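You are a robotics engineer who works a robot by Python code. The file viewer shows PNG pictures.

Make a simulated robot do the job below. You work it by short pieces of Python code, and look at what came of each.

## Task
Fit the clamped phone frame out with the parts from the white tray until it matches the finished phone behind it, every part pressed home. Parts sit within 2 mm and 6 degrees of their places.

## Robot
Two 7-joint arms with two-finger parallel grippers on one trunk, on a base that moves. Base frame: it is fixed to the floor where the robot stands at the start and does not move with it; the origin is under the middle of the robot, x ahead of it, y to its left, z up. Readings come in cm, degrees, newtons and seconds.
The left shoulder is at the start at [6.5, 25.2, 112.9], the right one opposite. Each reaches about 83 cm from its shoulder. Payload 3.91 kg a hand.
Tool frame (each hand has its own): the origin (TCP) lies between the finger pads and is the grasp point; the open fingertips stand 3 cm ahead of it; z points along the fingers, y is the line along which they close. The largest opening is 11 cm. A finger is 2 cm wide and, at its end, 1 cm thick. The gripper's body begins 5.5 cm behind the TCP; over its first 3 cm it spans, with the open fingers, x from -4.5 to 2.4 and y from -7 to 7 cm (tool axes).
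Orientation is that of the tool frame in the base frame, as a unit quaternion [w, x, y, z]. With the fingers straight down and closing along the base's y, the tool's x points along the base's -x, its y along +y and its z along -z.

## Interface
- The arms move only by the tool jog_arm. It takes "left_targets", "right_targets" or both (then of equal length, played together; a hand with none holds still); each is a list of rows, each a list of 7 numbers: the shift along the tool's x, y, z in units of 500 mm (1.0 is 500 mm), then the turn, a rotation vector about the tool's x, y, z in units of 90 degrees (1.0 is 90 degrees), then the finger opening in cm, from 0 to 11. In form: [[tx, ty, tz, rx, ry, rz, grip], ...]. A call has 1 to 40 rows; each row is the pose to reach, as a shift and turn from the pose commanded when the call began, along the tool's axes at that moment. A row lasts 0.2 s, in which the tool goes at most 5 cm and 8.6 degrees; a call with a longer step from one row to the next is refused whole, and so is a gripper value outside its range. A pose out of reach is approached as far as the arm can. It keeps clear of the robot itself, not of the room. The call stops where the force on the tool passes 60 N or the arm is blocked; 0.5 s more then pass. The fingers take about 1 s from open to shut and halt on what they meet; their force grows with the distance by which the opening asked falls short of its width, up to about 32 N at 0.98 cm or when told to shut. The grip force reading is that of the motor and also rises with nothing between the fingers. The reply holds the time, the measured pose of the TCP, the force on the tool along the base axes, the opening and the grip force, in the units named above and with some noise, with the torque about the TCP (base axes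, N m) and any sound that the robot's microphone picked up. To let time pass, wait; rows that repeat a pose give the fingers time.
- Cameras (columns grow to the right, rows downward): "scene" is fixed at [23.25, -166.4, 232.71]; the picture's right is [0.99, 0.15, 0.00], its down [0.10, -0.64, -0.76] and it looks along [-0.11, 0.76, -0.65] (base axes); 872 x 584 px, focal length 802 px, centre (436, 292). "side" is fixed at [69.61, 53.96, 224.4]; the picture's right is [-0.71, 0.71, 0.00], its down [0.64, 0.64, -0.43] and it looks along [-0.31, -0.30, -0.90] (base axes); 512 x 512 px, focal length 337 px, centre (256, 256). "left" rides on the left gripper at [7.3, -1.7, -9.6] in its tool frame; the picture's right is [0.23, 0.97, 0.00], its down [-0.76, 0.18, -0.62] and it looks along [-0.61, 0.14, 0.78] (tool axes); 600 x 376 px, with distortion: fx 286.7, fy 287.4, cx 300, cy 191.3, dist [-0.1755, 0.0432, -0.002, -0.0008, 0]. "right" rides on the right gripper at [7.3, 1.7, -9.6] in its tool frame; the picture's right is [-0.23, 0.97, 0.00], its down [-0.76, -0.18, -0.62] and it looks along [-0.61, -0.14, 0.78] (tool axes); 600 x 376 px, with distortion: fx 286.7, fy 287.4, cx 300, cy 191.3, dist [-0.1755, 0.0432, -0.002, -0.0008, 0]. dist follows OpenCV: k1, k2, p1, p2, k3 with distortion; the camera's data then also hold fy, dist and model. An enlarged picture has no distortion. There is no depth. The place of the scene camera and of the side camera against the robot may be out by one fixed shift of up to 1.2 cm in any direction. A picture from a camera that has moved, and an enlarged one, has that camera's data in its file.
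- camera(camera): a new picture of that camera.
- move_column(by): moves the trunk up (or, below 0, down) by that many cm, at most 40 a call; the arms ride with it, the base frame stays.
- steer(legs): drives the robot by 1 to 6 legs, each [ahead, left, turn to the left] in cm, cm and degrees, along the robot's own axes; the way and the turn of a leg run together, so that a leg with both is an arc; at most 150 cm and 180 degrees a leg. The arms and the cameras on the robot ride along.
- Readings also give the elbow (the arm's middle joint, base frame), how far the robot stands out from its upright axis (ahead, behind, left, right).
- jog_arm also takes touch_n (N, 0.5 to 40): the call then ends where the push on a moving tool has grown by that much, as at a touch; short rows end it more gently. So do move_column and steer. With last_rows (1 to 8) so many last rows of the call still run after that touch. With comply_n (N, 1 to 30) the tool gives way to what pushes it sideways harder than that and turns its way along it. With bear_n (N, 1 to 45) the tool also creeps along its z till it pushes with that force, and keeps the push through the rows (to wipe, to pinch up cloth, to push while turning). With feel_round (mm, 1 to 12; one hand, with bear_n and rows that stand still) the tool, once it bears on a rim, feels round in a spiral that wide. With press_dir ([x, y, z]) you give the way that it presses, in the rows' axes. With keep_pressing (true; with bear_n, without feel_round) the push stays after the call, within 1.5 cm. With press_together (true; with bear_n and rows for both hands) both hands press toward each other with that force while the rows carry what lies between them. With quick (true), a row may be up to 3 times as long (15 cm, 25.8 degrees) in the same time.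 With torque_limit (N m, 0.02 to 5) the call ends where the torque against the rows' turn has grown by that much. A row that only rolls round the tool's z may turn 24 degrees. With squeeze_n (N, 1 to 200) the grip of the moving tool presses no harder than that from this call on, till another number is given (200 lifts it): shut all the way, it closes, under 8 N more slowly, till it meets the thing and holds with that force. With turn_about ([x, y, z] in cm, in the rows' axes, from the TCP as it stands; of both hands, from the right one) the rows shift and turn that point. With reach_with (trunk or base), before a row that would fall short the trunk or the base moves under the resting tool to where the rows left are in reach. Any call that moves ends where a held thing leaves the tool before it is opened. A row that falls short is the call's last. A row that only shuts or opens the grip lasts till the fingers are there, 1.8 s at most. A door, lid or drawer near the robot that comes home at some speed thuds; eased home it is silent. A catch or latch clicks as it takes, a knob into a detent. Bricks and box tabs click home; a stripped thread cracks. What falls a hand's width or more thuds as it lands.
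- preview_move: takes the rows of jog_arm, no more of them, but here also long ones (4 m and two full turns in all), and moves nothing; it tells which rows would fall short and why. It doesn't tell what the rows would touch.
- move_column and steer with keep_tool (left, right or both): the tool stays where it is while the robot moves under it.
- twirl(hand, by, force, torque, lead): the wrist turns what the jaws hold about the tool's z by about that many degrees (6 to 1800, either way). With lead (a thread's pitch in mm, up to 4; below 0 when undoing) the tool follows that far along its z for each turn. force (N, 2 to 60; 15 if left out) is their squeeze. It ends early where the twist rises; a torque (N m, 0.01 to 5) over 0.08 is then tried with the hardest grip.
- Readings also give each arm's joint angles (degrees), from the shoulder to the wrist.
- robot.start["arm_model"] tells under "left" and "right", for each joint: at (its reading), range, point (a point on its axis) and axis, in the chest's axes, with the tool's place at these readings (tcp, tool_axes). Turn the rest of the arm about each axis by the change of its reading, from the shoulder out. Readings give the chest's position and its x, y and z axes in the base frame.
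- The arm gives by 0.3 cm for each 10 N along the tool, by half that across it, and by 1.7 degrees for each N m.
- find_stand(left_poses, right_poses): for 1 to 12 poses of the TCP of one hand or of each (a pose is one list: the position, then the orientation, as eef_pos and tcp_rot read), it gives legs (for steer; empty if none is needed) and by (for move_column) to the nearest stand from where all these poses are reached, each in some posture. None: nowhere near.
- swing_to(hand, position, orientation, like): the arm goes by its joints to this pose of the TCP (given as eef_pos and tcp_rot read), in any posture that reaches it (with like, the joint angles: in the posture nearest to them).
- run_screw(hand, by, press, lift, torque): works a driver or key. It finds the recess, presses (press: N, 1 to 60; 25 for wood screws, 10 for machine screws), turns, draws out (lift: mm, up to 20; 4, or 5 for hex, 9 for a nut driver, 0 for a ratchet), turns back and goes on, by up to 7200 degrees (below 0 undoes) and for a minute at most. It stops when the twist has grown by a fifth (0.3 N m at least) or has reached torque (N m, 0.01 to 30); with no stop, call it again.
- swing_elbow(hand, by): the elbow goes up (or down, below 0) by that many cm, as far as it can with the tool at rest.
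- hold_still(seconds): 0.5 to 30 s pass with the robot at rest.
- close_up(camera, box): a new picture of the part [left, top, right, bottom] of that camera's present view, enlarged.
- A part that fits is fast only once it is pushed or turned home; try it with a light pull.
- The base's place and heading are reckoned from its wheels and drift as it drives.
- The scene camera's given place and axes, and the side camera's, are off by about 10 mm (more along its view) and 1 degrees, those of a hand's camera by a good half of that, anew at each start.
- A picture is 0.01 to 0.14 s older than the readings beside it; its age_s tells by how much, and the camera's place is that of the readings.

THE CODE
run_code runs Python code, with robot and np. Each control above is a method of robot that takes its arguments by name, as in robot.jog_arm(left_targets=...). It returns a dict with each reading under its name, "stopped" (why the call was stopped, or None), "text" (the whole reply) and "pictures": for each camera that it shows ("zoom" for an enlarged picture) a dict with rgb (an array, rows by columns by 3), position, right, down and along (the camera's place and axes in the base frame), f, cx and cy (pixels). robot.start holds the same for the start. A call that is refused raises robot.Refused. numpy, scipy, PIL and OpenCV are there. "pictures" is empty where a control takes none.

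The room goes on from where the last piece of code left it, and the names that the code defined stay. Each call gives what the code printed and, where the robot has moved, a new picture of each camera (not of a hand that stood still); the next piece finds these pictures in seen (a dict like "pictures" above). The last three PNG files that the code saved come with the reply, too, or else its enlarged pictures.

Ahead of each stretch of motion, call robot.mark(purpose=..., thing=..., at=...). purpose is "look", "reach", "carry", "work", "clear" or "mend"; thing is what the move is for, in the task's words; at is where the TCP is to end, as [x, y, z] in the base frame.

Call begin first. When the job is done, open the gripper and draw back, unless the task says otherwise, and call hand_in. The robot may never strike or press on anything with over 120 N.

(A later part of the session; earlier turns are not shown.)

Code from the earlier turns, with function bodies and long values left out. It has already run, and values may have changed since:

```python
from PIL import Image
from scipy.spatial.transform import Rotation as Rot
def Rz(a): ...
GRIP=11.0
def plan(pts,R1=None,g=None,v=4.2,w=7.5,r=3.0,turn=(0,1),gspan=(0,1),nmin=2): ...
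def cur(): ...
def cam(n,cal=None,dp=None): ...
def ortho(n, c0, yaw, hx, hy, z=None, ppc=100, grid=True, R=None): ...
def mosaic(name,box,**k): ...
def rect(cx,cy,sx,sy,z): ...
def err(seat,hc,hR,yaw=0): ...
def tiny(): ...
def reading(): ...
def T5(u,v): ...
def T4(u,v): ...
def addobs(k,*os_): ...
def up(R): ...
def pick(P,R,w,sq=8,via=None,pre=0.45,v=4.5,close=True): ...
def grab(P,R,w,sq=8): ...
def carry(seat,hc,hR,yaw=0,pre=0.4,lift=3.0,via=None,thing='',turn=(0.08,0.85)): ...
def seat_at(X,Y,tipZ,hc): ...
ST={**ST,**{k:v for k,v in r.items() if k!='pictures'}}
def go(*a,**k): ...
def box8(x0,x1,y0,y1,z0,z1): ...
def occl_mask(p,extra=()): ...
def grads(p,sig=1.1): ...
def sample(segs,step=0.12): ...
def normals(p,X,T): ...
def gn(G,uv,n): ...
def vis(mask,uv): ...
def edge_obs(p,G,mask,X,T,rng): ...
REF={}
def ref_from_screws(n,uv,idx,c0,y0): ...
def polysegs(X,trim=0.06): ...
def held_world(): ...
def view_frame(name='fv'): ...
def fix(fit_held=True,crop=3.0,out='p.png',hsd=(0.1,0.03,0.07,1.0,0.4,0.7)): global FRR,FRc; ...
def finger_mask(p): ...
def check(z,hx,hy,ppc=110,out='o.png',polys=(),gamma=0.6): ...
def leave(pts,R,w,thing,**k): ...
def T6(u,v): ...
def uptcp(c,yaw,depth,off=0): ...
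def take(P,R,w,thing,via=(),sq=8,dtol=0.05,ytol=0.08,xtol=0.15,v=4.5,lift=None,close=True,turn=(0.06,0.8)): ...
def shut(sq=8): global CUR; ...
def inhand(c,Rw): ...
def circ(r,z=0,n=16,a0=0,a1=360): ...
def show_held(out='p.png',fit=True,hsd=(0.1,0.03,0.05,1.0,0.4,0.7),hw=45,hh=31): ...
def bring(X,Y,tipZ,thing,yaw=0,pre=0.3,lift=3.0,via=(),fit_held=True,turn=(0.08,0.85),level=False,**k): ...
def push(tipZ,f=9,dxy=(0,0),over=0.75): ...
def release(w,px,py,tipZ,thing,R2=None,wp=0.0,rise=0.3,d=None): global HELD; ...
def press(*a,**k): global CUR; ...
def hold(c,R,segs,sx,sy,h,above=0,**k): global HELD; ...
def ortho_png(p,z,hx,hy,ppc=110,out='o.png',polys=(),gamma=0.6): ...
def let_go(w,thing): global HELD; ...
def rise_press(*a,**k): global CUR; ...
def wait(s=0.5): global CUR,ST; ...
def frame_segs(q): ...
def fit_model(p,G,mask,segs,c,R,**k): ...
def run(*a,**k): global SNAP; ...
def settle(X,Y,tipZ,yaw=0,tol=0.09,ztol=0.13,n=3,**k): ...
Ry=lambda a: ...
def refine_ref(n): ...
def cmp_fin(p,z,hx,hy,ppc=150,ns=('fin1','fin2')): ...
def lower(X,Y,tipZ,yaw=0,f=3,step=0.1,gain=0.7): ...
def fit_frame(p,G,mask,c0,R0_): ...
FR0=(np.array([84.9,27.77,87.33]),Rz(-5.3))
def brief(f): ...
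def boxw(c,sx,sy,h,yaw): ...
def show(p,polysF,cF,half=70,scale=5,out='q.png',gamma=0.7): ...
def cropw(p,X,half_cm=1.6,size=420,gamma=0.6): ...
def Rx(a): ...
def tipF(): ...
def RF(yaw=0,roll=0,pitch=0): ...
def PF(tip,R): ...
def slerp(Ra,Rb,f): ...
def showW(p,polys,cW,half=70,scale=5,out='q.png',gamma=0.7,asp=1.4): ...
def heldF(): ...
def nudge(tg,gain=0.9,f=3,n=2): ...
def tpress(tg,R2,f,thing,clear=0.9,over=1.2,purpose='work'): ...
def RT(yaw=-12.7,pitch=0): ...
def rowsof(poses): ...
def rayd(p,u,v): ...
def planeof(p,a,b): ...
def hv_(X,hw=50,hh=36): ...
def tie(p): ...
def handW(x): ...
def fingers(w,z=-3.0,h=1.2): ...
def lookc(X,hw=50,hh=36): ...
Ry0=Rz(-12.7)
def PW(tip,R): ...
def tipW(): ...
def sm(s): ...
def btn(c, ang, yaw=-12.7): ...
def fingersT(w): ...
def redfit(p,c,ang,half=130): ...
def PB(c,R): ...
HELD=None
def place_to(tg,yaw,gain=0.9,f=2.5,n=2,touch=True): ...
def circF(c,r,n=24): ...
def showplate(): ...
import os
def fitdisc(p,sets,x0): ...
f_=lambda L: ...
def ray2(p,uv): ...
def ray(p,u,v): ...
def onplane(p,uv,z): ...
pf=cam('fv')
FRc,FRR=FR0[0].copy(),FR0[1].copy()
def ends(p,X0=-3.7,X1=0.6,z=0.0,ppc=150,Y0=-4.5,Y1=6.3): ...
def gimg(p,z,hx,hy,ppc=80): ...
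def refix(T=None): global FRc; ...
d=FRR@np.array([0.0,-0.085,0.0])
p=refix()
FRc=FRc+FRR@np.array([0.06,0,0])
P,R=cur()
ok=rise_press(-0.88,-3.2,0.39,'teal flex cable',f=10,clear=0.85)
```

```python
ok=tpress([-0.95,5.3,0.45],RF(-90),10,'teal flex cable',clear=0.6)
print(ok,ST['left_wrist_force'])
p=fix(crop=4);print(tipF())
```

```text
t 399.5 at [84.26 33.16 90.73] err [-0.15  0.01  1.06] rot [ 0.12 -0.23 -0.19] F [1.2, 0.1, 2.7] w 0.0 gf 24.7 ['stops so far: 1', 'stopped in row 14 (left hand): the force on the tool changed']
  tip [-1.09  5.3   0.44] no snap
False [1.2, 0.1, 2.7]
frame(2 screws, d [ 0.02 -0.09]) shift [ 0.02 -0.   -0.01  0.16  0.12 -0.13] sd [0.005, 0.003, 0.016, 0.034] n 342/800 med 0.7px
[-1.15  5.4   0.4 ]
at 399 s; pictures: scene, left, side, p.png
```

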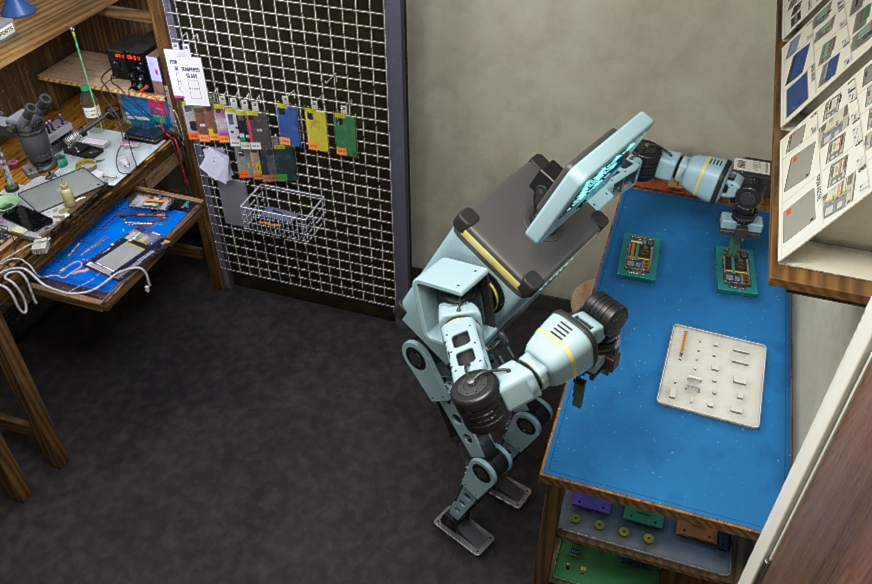

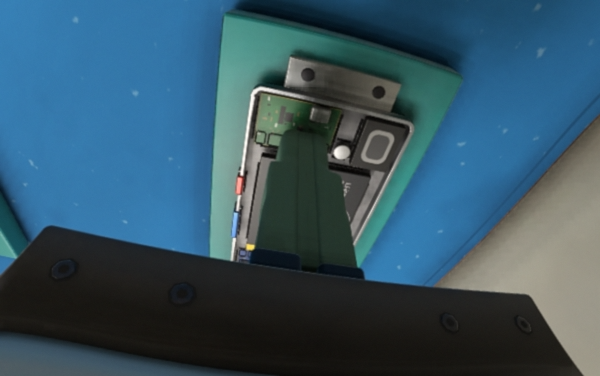

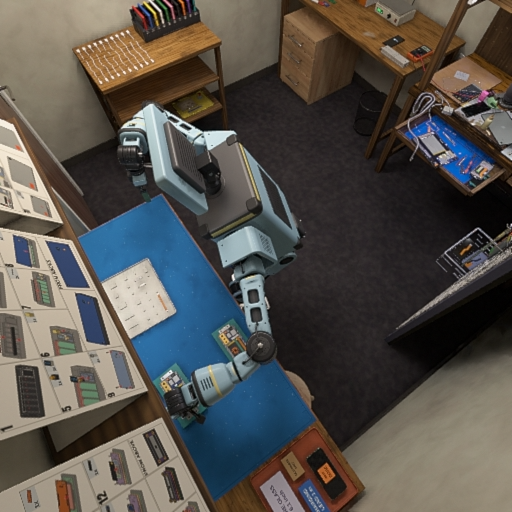

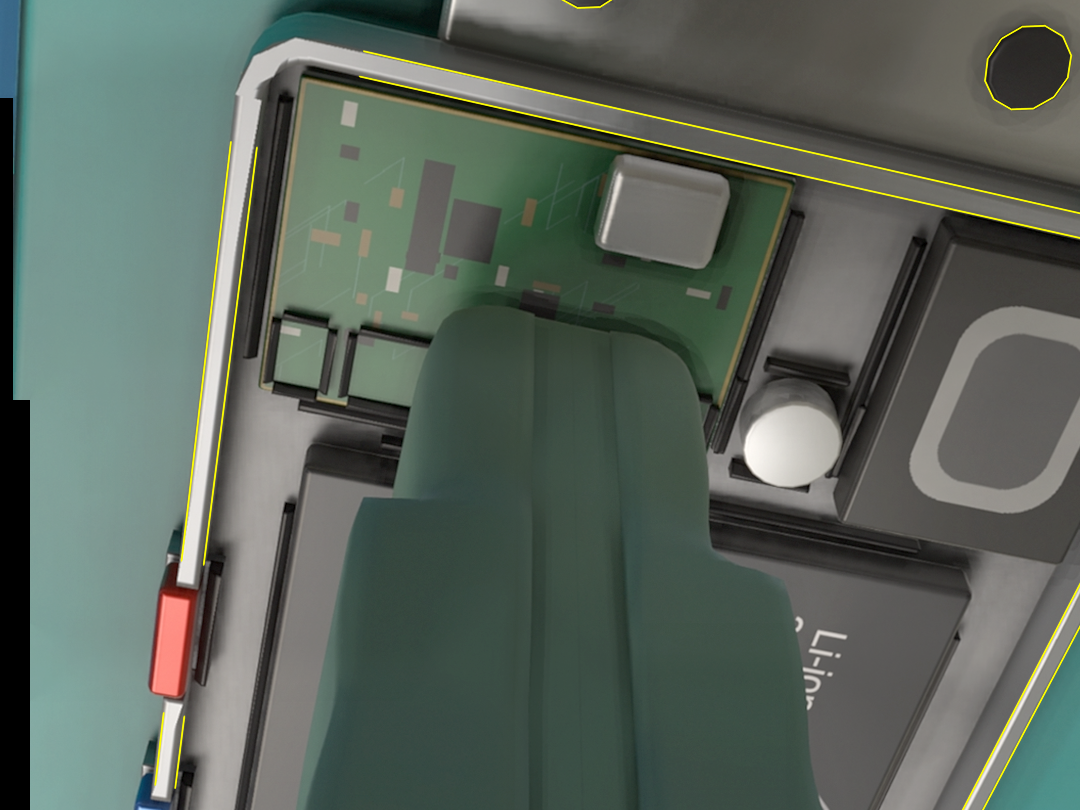

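```python
P,R=reading();CUR=(P-[0,0,0.09],R)
cO=np.array([66.97,-5.1,86.63])+Ry0@np.array([0.0,-0.40,0]);g=cO+Ry0@np.array([-0.25,0,0])
Pg,Rg=uptcp(g,-12.9,0.19,0)
robot.mark(purpose='reach',thing='orange flex cable',at=list(Pg))
poses=plan([P+[0,0,3.2],Pg+[3,7,6.0],Pg+[0,0,3.0],Pg+[0,0,1.3]],Rg,10.1,v=4.5,turn=(0.06,0.85),gspan=(0.08,1),r=2.0)
r=run(poses,squeeze_n=200)
m=mosaic('tr9',[130,20,470,245]);p=cam('tr9')
im=ortho(p,cO,-12.9,(-1.5,1.5),(-5.5,5.5),z=0,ppc=130);Image.fromarray(im).save('a.png')
print(Ry0.T@(tipW()-g))
```

```text
t 403.3 at [66.7  -5.6  90.94] err [ 0.06 -0.16  0.2 ] rot [-0.3   0.2   0.14] F [0.3, 0.4, -0.1] w 10.14 gf 0.0 ['stops so far: 1']
[ 0.08 -0.16  1.25]
at 403 s; pictures: scene, left, side, a.png
```

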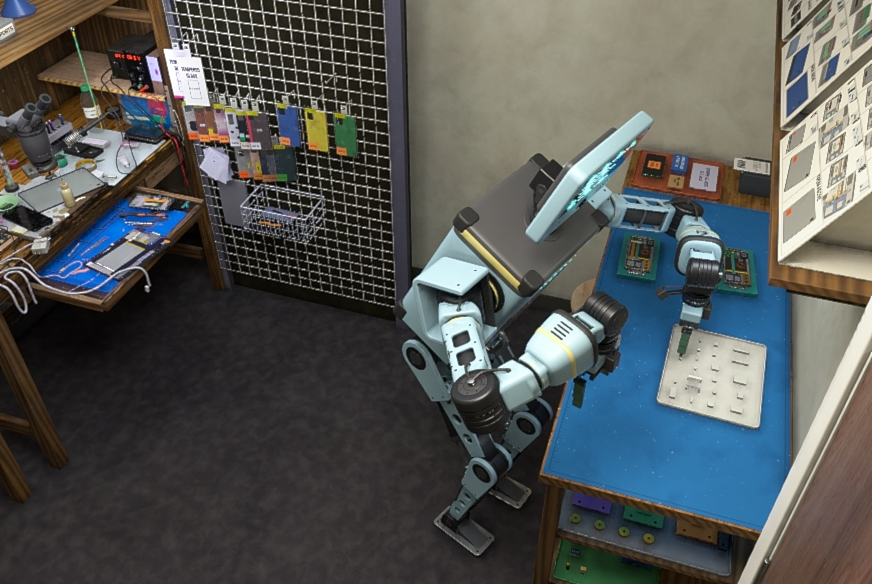

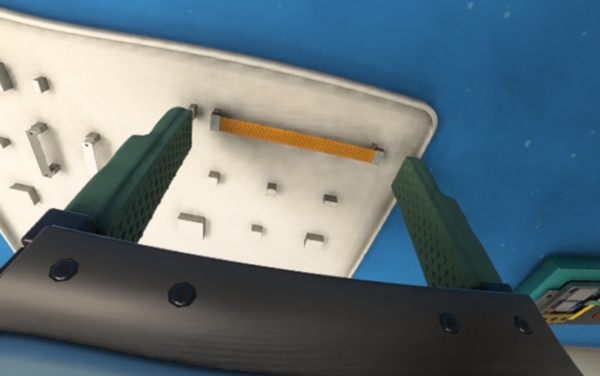

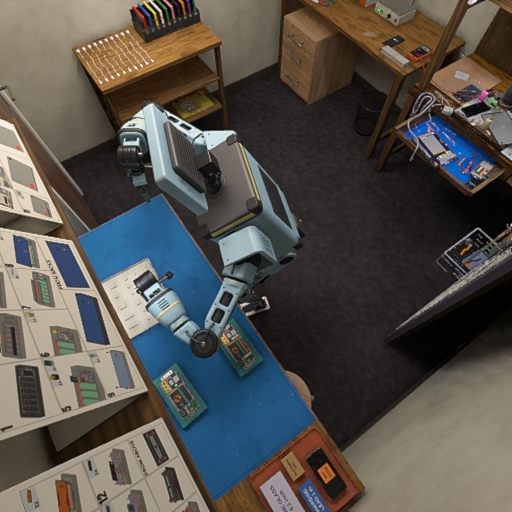

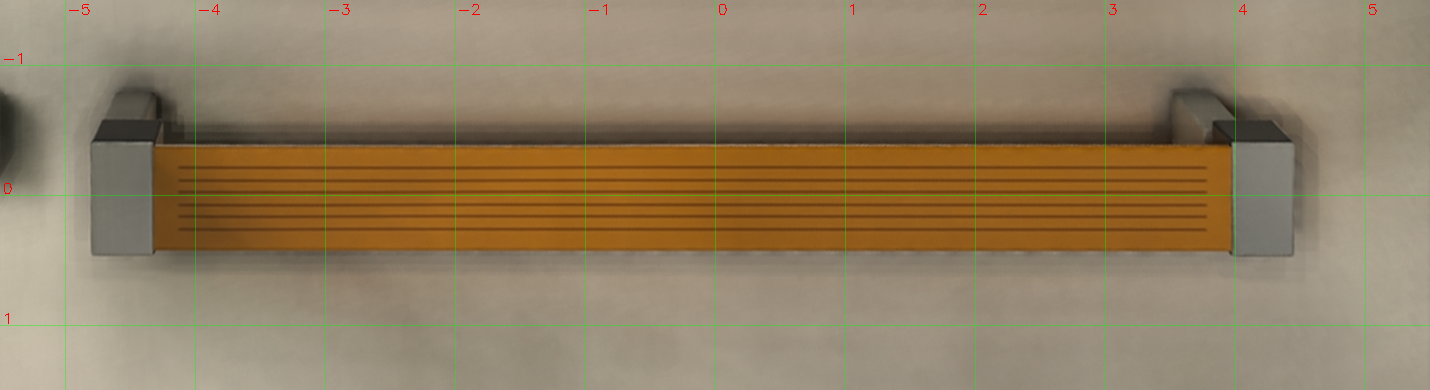

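```python
cO=cO+Rz(-12.9)@np.array([0.025,-0.173,0]);g=cO+Ry0@np.array([-0.25,0,0])
Pg,Rg=uptcp(g,-12.9,0.19,0);P,R=cur()
robot.mark(purpose='reach',thing='orange flex cable',at=list(Pg))
r=run([(np.r_[(P[:2]+Pg[:2]*2)/3,Pg[2]+1.0],Rg,10.0),(Pg+[0,0,0.55],Rg,10.0),(Pg+[0,0,0.25],Rg,10.0),(Pg+[0,0,0.1],Rg,10.0)])
m=mosaic('h',[150,70,450,210]);p=cam('h')
im=ortho(p,cO,-12.9,(-1.5,1.5),(-5.5,5.5),z=0,ppc=130);Image.fromarray(im).save('a.png')
print(Ry0.T@(tipW()-g))
```

```text
t 404.3 at [66.71 -5.41 89.54] err [ 0.08  0.2  -0.  ] rot [0.13 0.29 0.08] F [0.3, 0.7, -0.1] w 10.02 gf 0.0 ['stops so far: 1']
[ 0.02  0.22 -0.15]
at 404 s; pictures: scene, left, side, a.png
```

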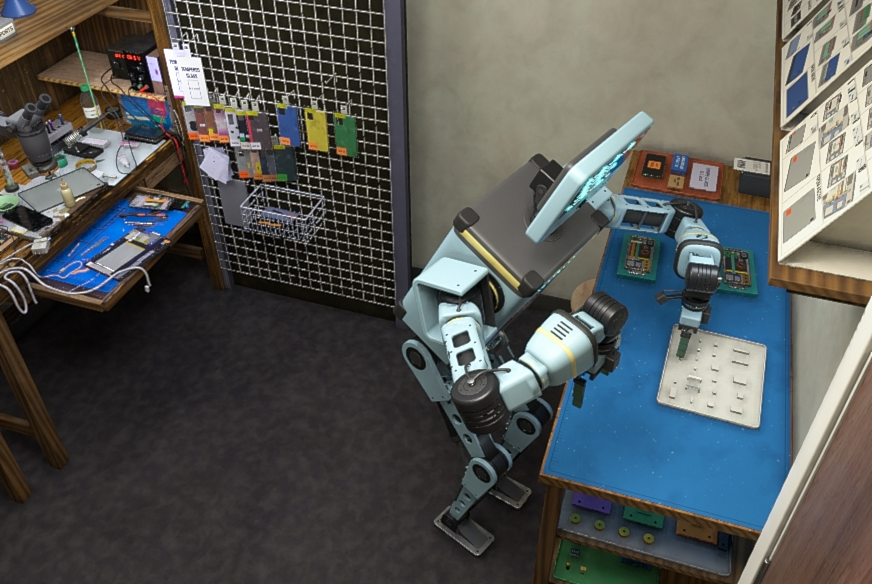

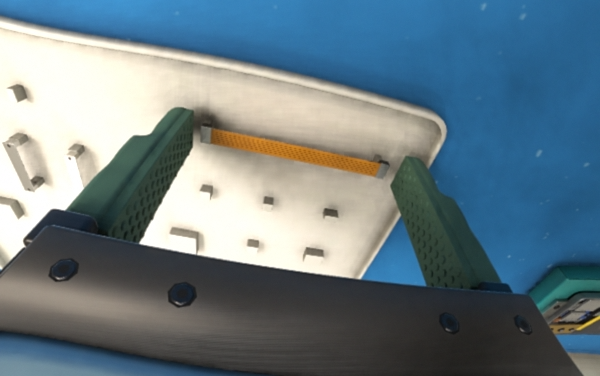

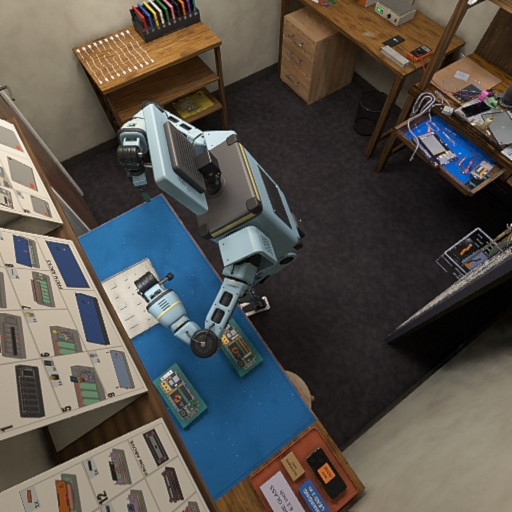

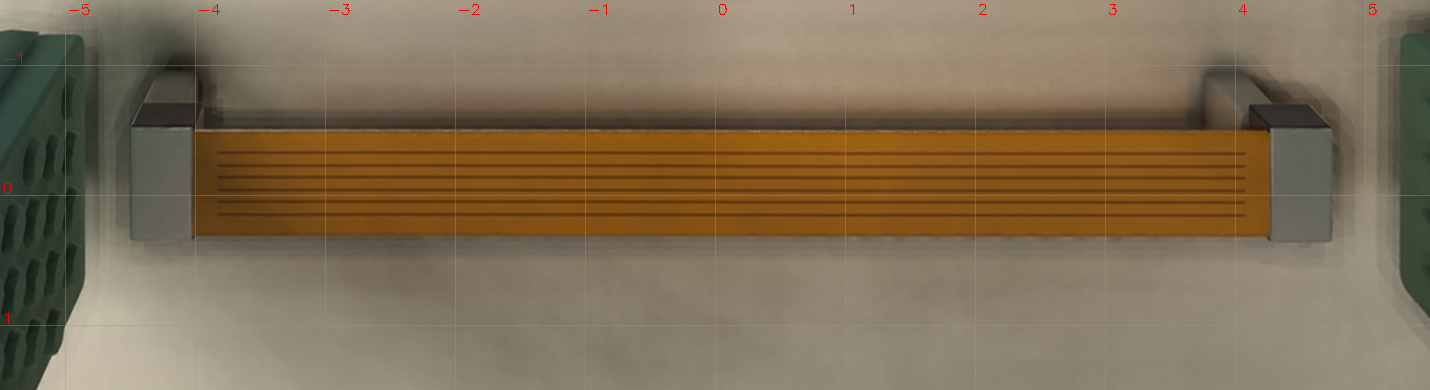

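```python
P,R=cur();d=Ry0@np.array([-0.1,-0.07,0])+[0,0,-0.12]
r=run([(P+d,R,10.0)])
print(Ry0.T@(tipW()-g))
m=mosaic('h',[150,70,450,210]);p=cam('h')
im0=ortho(p,cO,-12.9,(-1.5,1.5),(-5.5,5.5),z=0,ppc=130)
if (tipW()-g)[2]<-0.19:
    shut(5)
    m=mosaic('h',[150,70,450,210]);p=cam('h')
    im0=np.vstack([im0,ortho(p,cO,-12.9,(-1.5,1.5),(-5.5,5.5),z=0,ppc=130)])
Image.fromarray(im0).save('a.png')
print(Ry0.T@(tipW()-g))
```

```text
t 404.9 at [66.6  -5.42 89.46] err [0.   0.04 0.04] rot [0.1  0.04 0.01] F [0.6, -0.7, 0.1] w 10.02 gf 0.1 ['stops so far: 1']
[-0.09  0.19 -0.23]
t 406.5 at [66.58 -5.42 89.5 ] err [-0.02 -0.    0.04] rot [-0.05 -0.04 -0.01] F [0.7, -0.4, 0.4] w 9.25 gf 6.6 ['stops so far: 1']
[-0.09  0.19 -0.21]
at 407 s; pictures: scene, left, side, a.png
```

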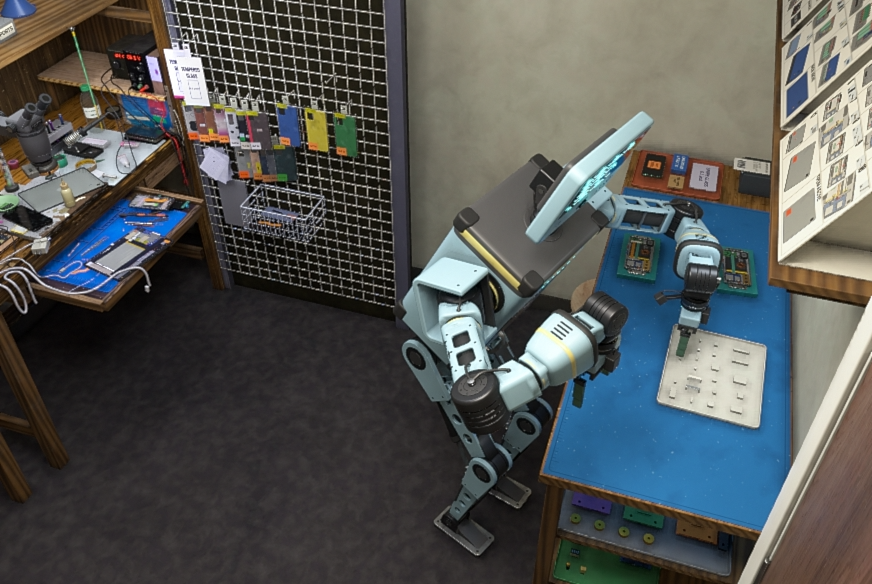

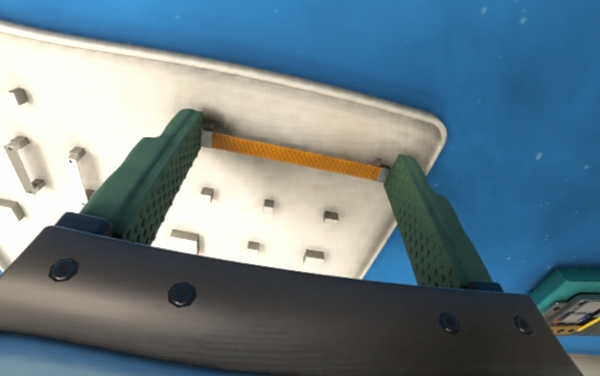

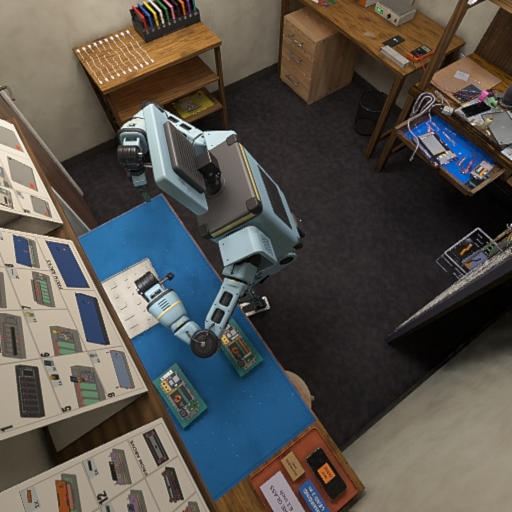

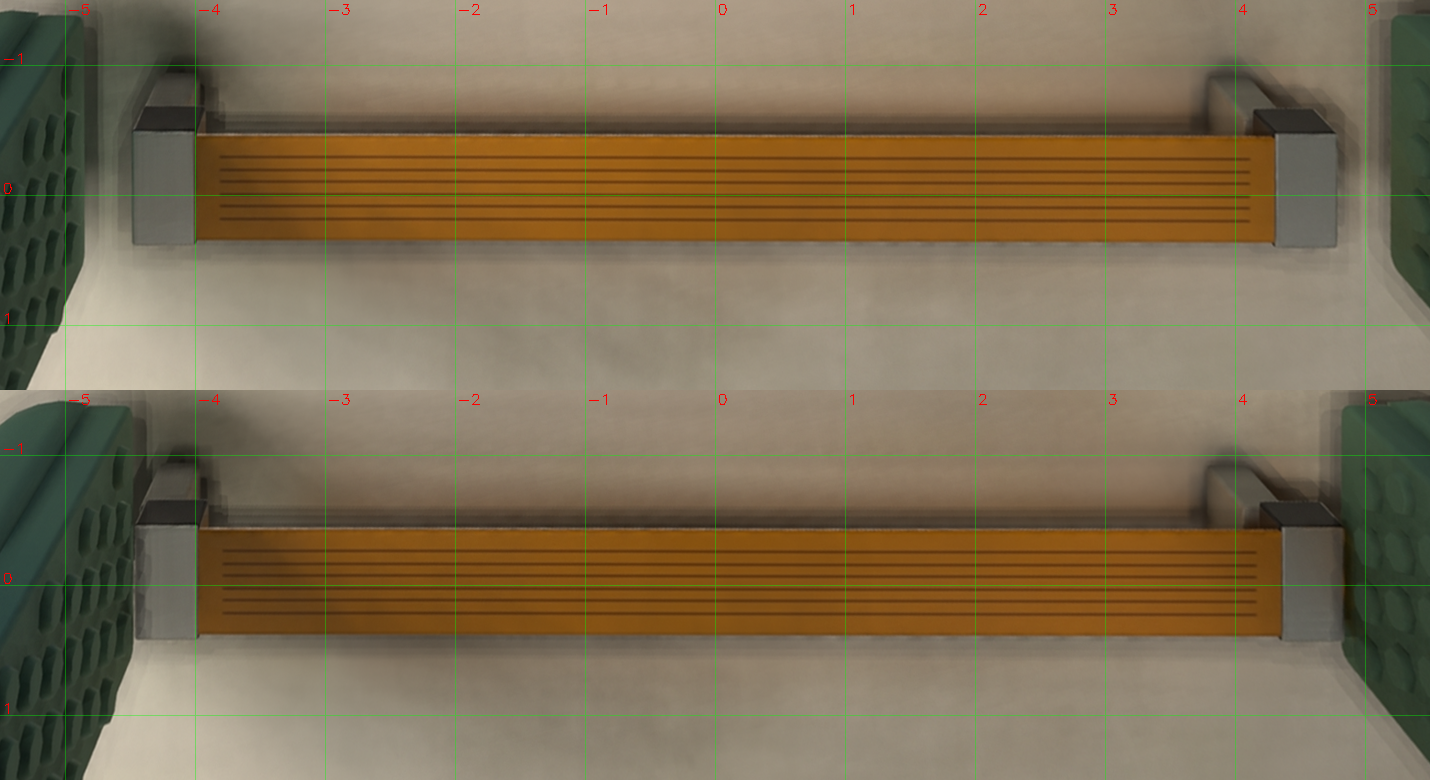

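```python
P,R=cur();cw=cO+Rz(-12.9)@np.array([-0.05,0.18,0.04]);h=up(R).T@(cw-P);print(h)
Rh=up(R).T@Rz(-12.95);print(Rot.from_matrix(Rh).as_euler('xyz',degrees=True))
h[1]=0
segs=polysegs(rect(0,0,0.8,8.3,0))+polysegs(rect(0,4.385,0.875,0.47,0))+polysegs(rect(0,-4.385,0.875,0.47,0))
hold(h,Rh,segs,0.875,9.24,0.47,0,sd=(0.05,0.03,0.03,0.3,0.3,0.3))
FRc,FRR=FR0[0].copy(),FR0[1].copy()
bring(-2.18,1.0,0.22,'orange flex cable',yaw=0,pre=0.5,crop=5.5,fit_held=False)
print(heldF(),tipF())
p=cam('fv')
Image.fromarray(ends(p,ppc=130,z=heldF()[2],X0=-4)).save('a.png')
```

```text
[ 0.29 -0.01 -2.81]
[-0.13 -0.34 -0.13]
t 409.4 at [82.45 28.87 91.02] err [-0.08 -0.12 -0.03] rot [-0.09 -0.49 -0.09] F [1.0, 0.1, 0.5] w 9.25 gf 6.8 ['stops so far: 1']
frame(1 screws, d [ 0.05 -0.04]) shift [-0.02  0.03  0.02 -0.06 -0.26  0.02] sd [0.004, 0.008, 0.005, 0.046] n 428/800 med 0.6px
part-seat (frame axes) [-0.07 -0.13  0.46] yaw -0.04 tip Z 0.68
[-2.25  0.87  0.88] [-2.55  0.87  0.68]
at 409 s; pictures: scene, left, side, p.png, a.png
```

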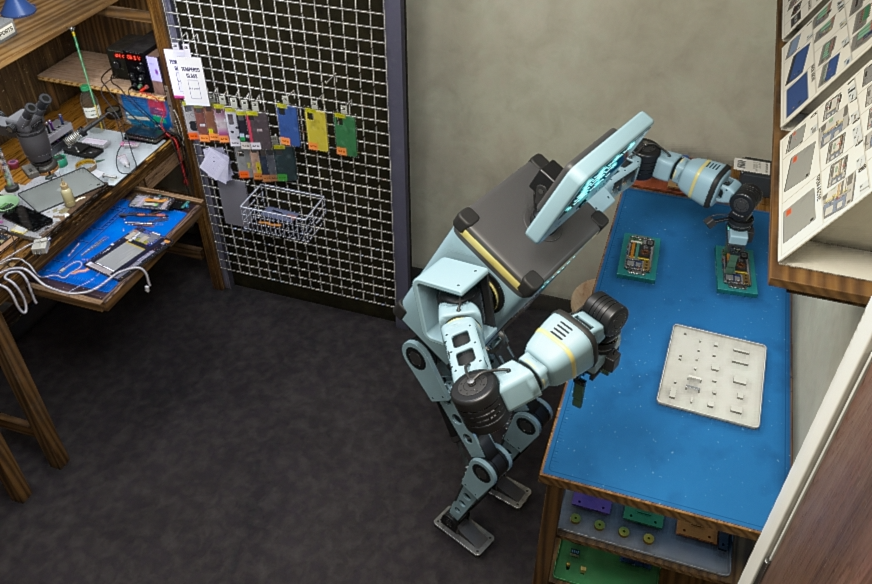

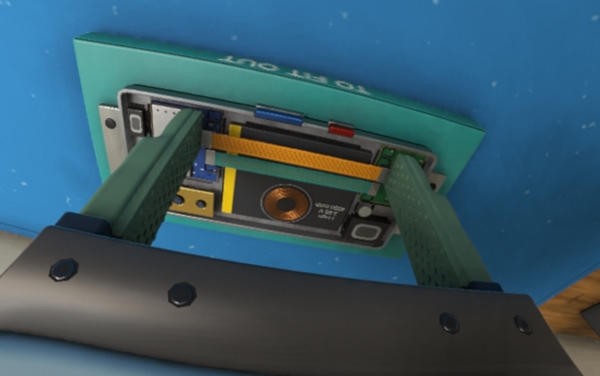

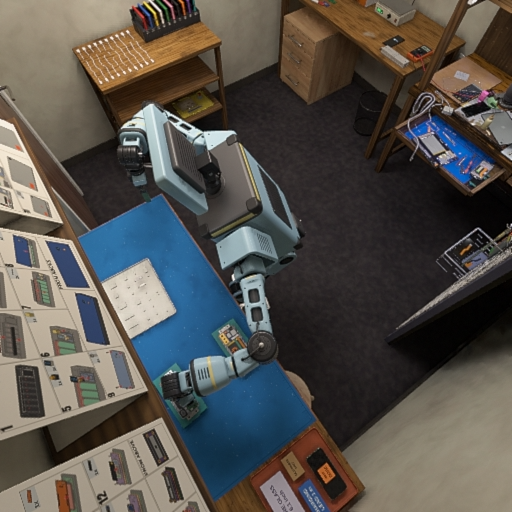

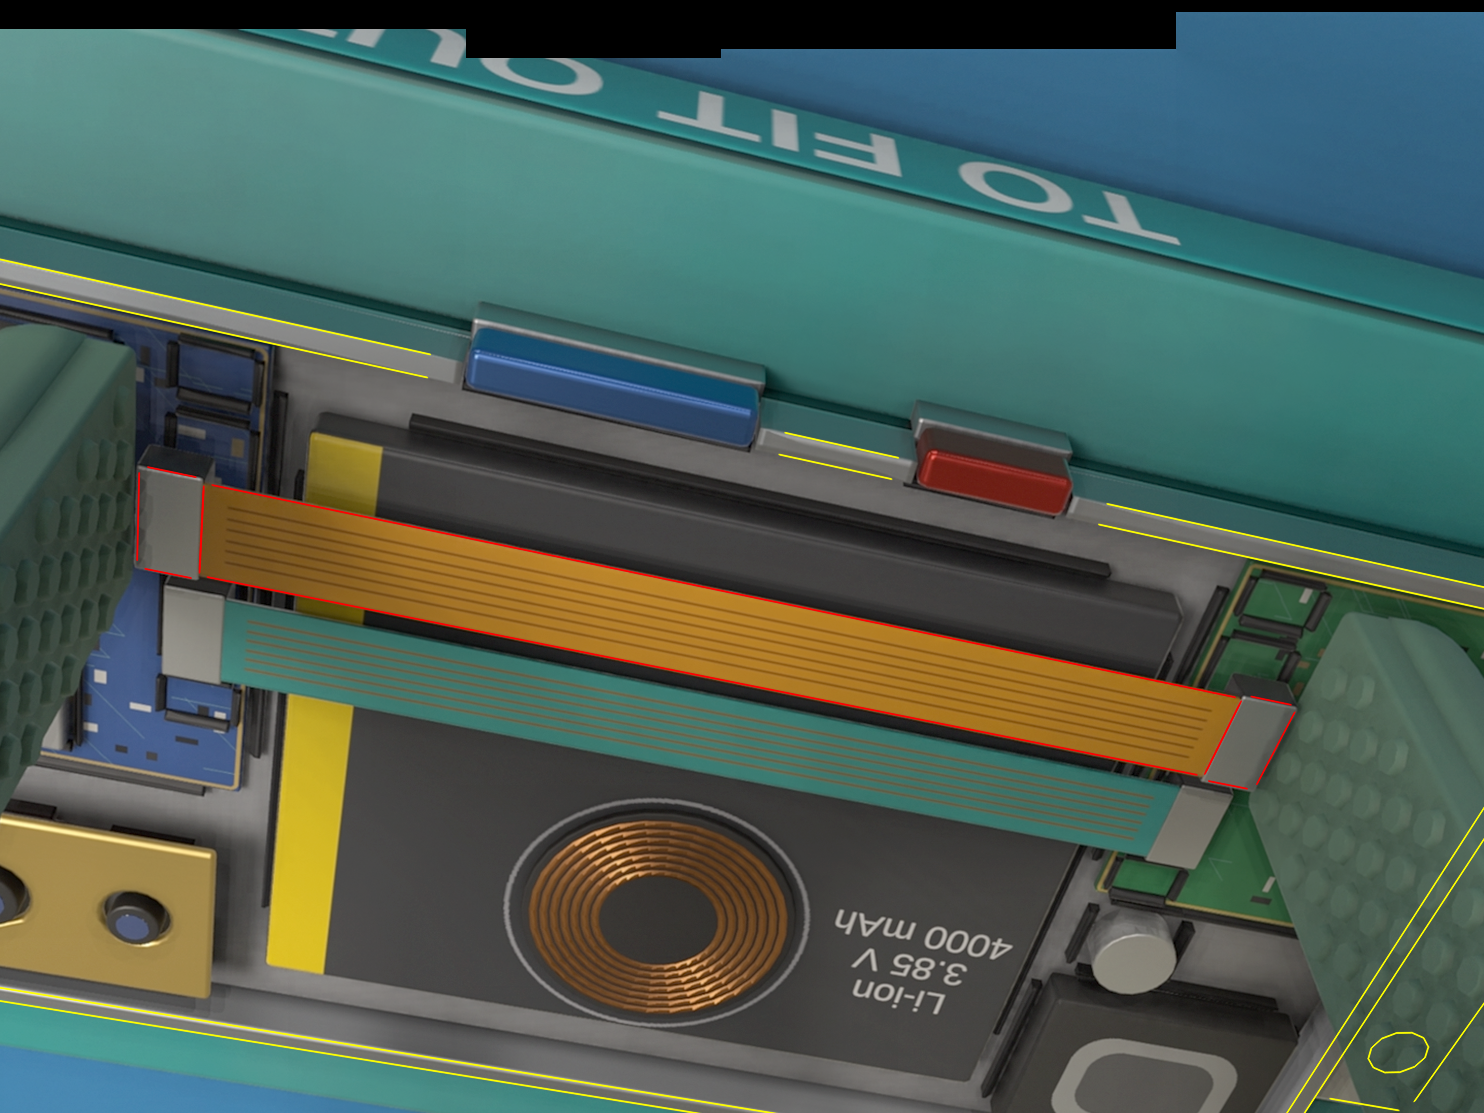

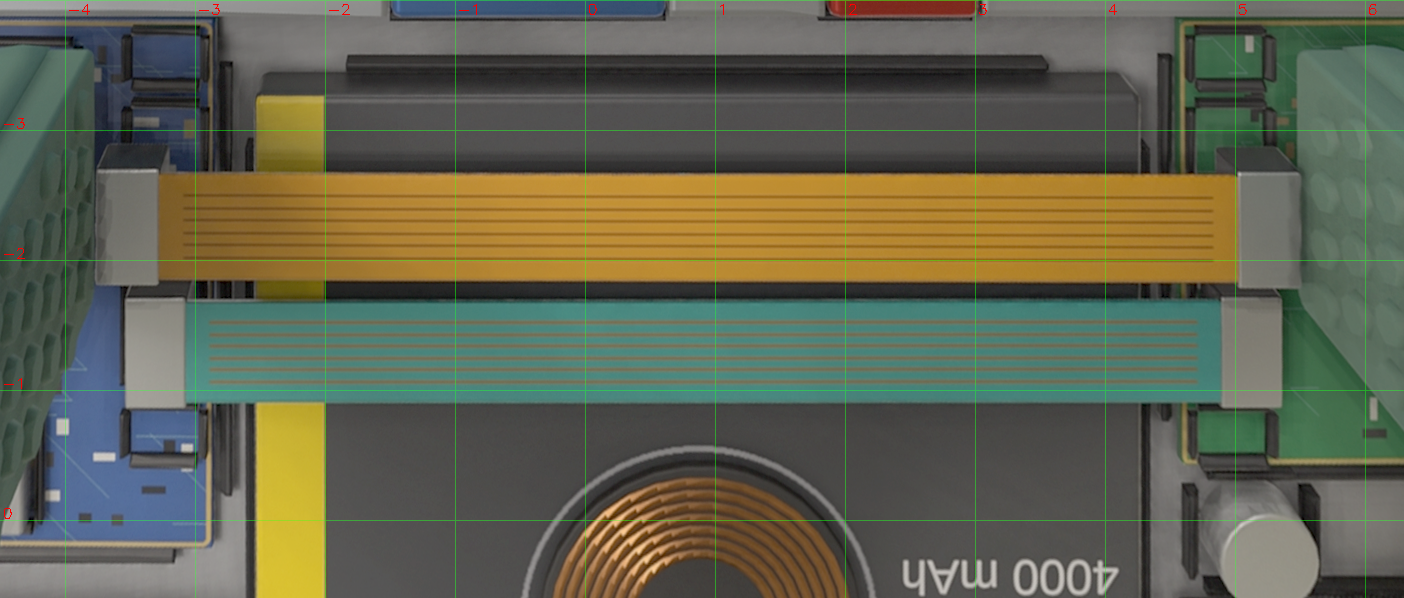

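```python
a=ends(p,ppc=130,z=0.0,X0=-3.8,X1=0.4);b=ends(p,ppc=130,z=0.39,X0=-2,X1=0.4)
c_=(255*(ortho(pf,np.array([84.913,27.785,87.367]),0,(-3.8,0.4),(-4.5,6.3),z=0.0,R=Rz(-5.373),ppc=130)/255.)**0.6).astype(np.uint8)
Image.fromarray(np.vstack([a,c_,b])).save('a.png')
```

```text
at 409 s; pictures: a.png
```

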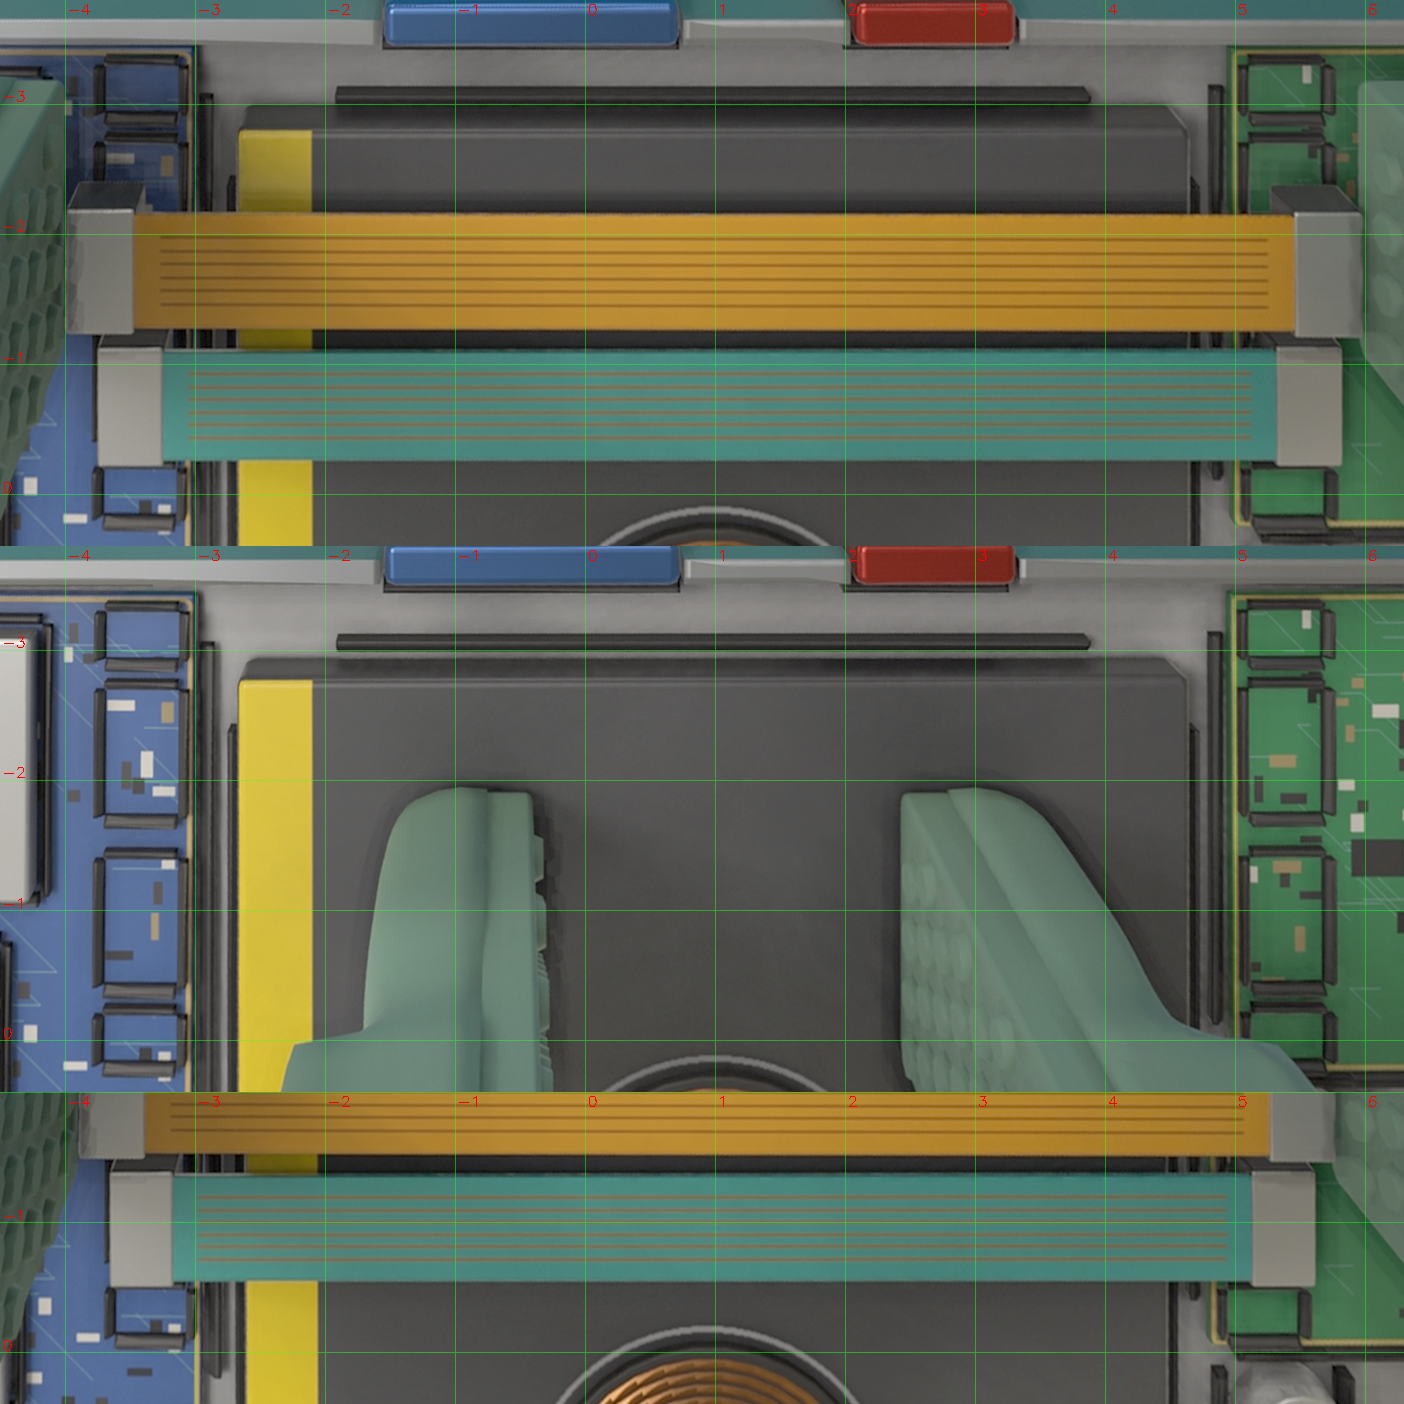

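```python
robot.mark(purpose='carry',thing='orange flex cable',at=list(cur()[0]-[0,0,0.45]))
r=place_to([-2.19,0.99,0.62],0,gain=0.85,n=2)
p=fix(fit_held=False,crop=5.5);print(heldF(),tipF(),np.degrees(np.arctan2(*((FRR.T@up(cur()[1])@HELD['R'])[1::-1,0]))))
Image.fromarray(ends(p,ppc=130,z=heldF()[2],X0=-4)).save('a.png');os.remove('p.png')
```

```text
t 410.2 at [82.61 29.06 90.71] err [ 0.1   0.1  -0.06] rot [ 0.03  0.03 -0.03] F [0.9, -0.3, -0.7] w 9.25 gf 7.2 ['stops so far: 1']
frame(1 screws, d [-0.02  0.11]) shift [ 0.02 -0.01 -0.02 -0.1  -0.24 -0.19] sd [0.004, 0.008, 0.005, 0.046] n 339/800 med 0.5px
[-2.07  0.97  0.61] [-2.37  0.97  0.41] 0.00676174331254717
at 410 s; pictures: scene, side, a.png
```

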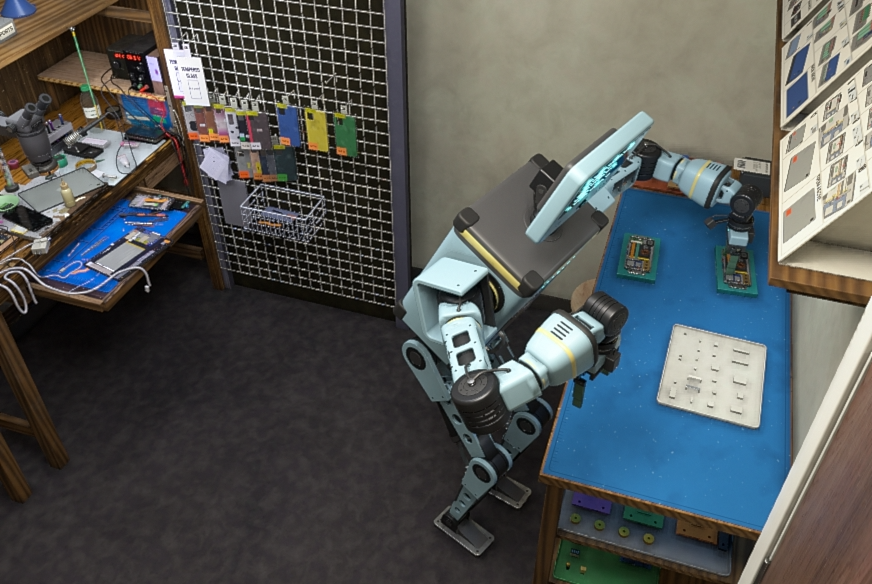

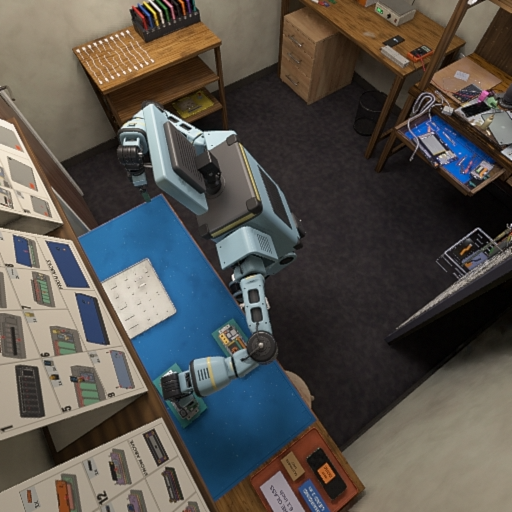

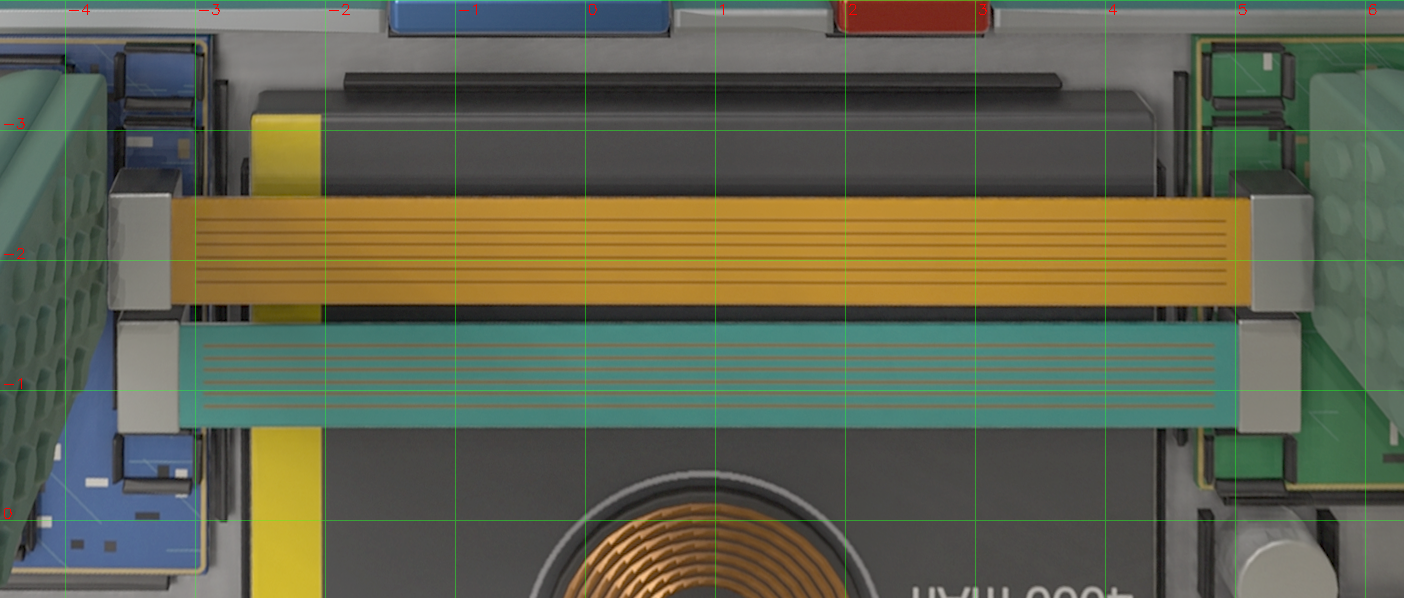

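```python
P,R=cur();d=FRR@np.array([-0.11,0.0,0])
r=run([(P+d-[0,0,0.03],R,GRIP),(P+d-[0,0,0.12],R,GRIP)],touch_n=2.5)
p=fix(fit_held=False,crop=5.5);print(heldF(),tipF(),np.degrees(np.arctan2(*((FRR.T@up(cur()[1])@HELD['R'])[1::-1,0]))))
Image.fromarray(ends(p,ppc=130,z=heldF()[2],X0=-4)).save('a.png');os.remove('p.png')
```

```text
t 411.0 at [82.46 28.92 90.63] err [-0.05 -0.16  0.04] rot [-0.02  0.01  0.04] F [0.2, 0.7, 1.3] w 9.25 gf 6.6 ['stops so far: 1']
frame(1 screws, d [-0.03 -0.07]) shift [-0.01  0.01 -0.02 -0.09 -0.38 -0.06] sd [0.006, 0.011, 0.007, 0.05] n 217/800 med 0.5px
[-2.2   0.97  0.53] [-2.49  0.97  0.33] 0.03995183392067237
at 411 s; pictures: scene, side, a.png
```

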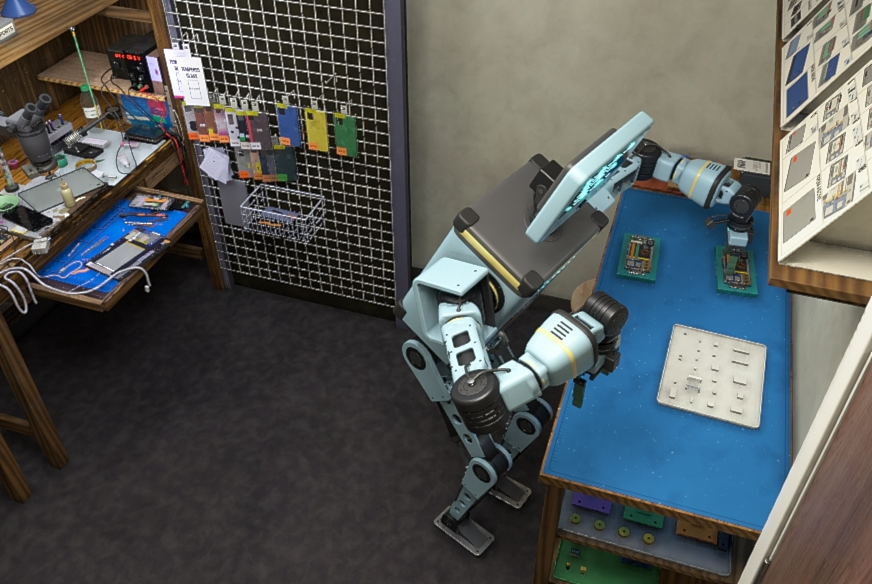

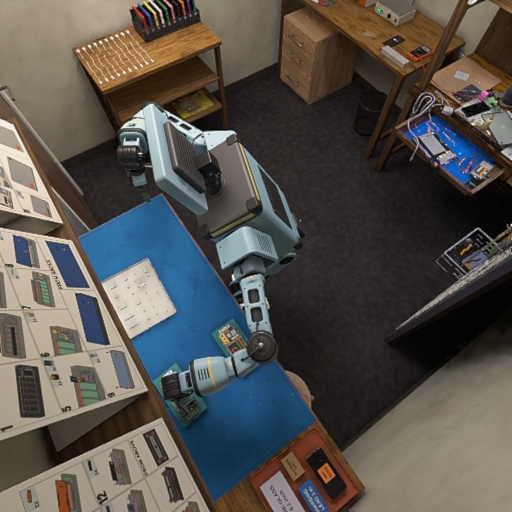

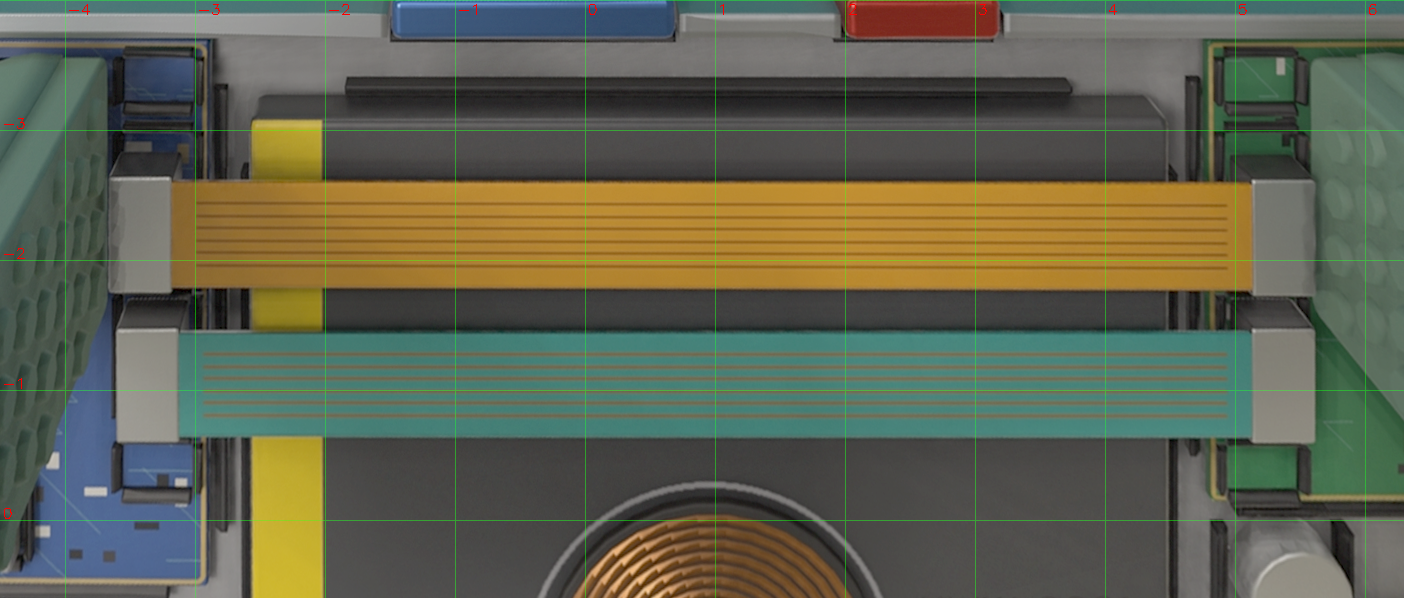

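```python
let_go(9.75,'orange flex cable')
p=fix(fit_held=False,crop=5.5);print(tipF())
Image.fromarray(ends(p,ppc=130,z=0.37,X0=-4)).save('a.png');os.remove('p.png')
```

```text
t 411.5 at [82.45 28.91 90.63] err [-0.01 -0.01 -0.  ] rot [ 0.  0. -0.] F [-0.3, 0.2, 0.0] w 9.76 gf 0.0 ['stops so far: 1']
frame(1 screws, d [-0.02 -0.07]) shift [-0.   -0.   -0.02 -0.07 -0.36 -0.13] sd [0.006, 0.012, 0.007, 0.053] n 216/800 med 0.5px
[-2.5   0.98  0.34]
at 412 s; pictures: scene, left, side, a.png
```

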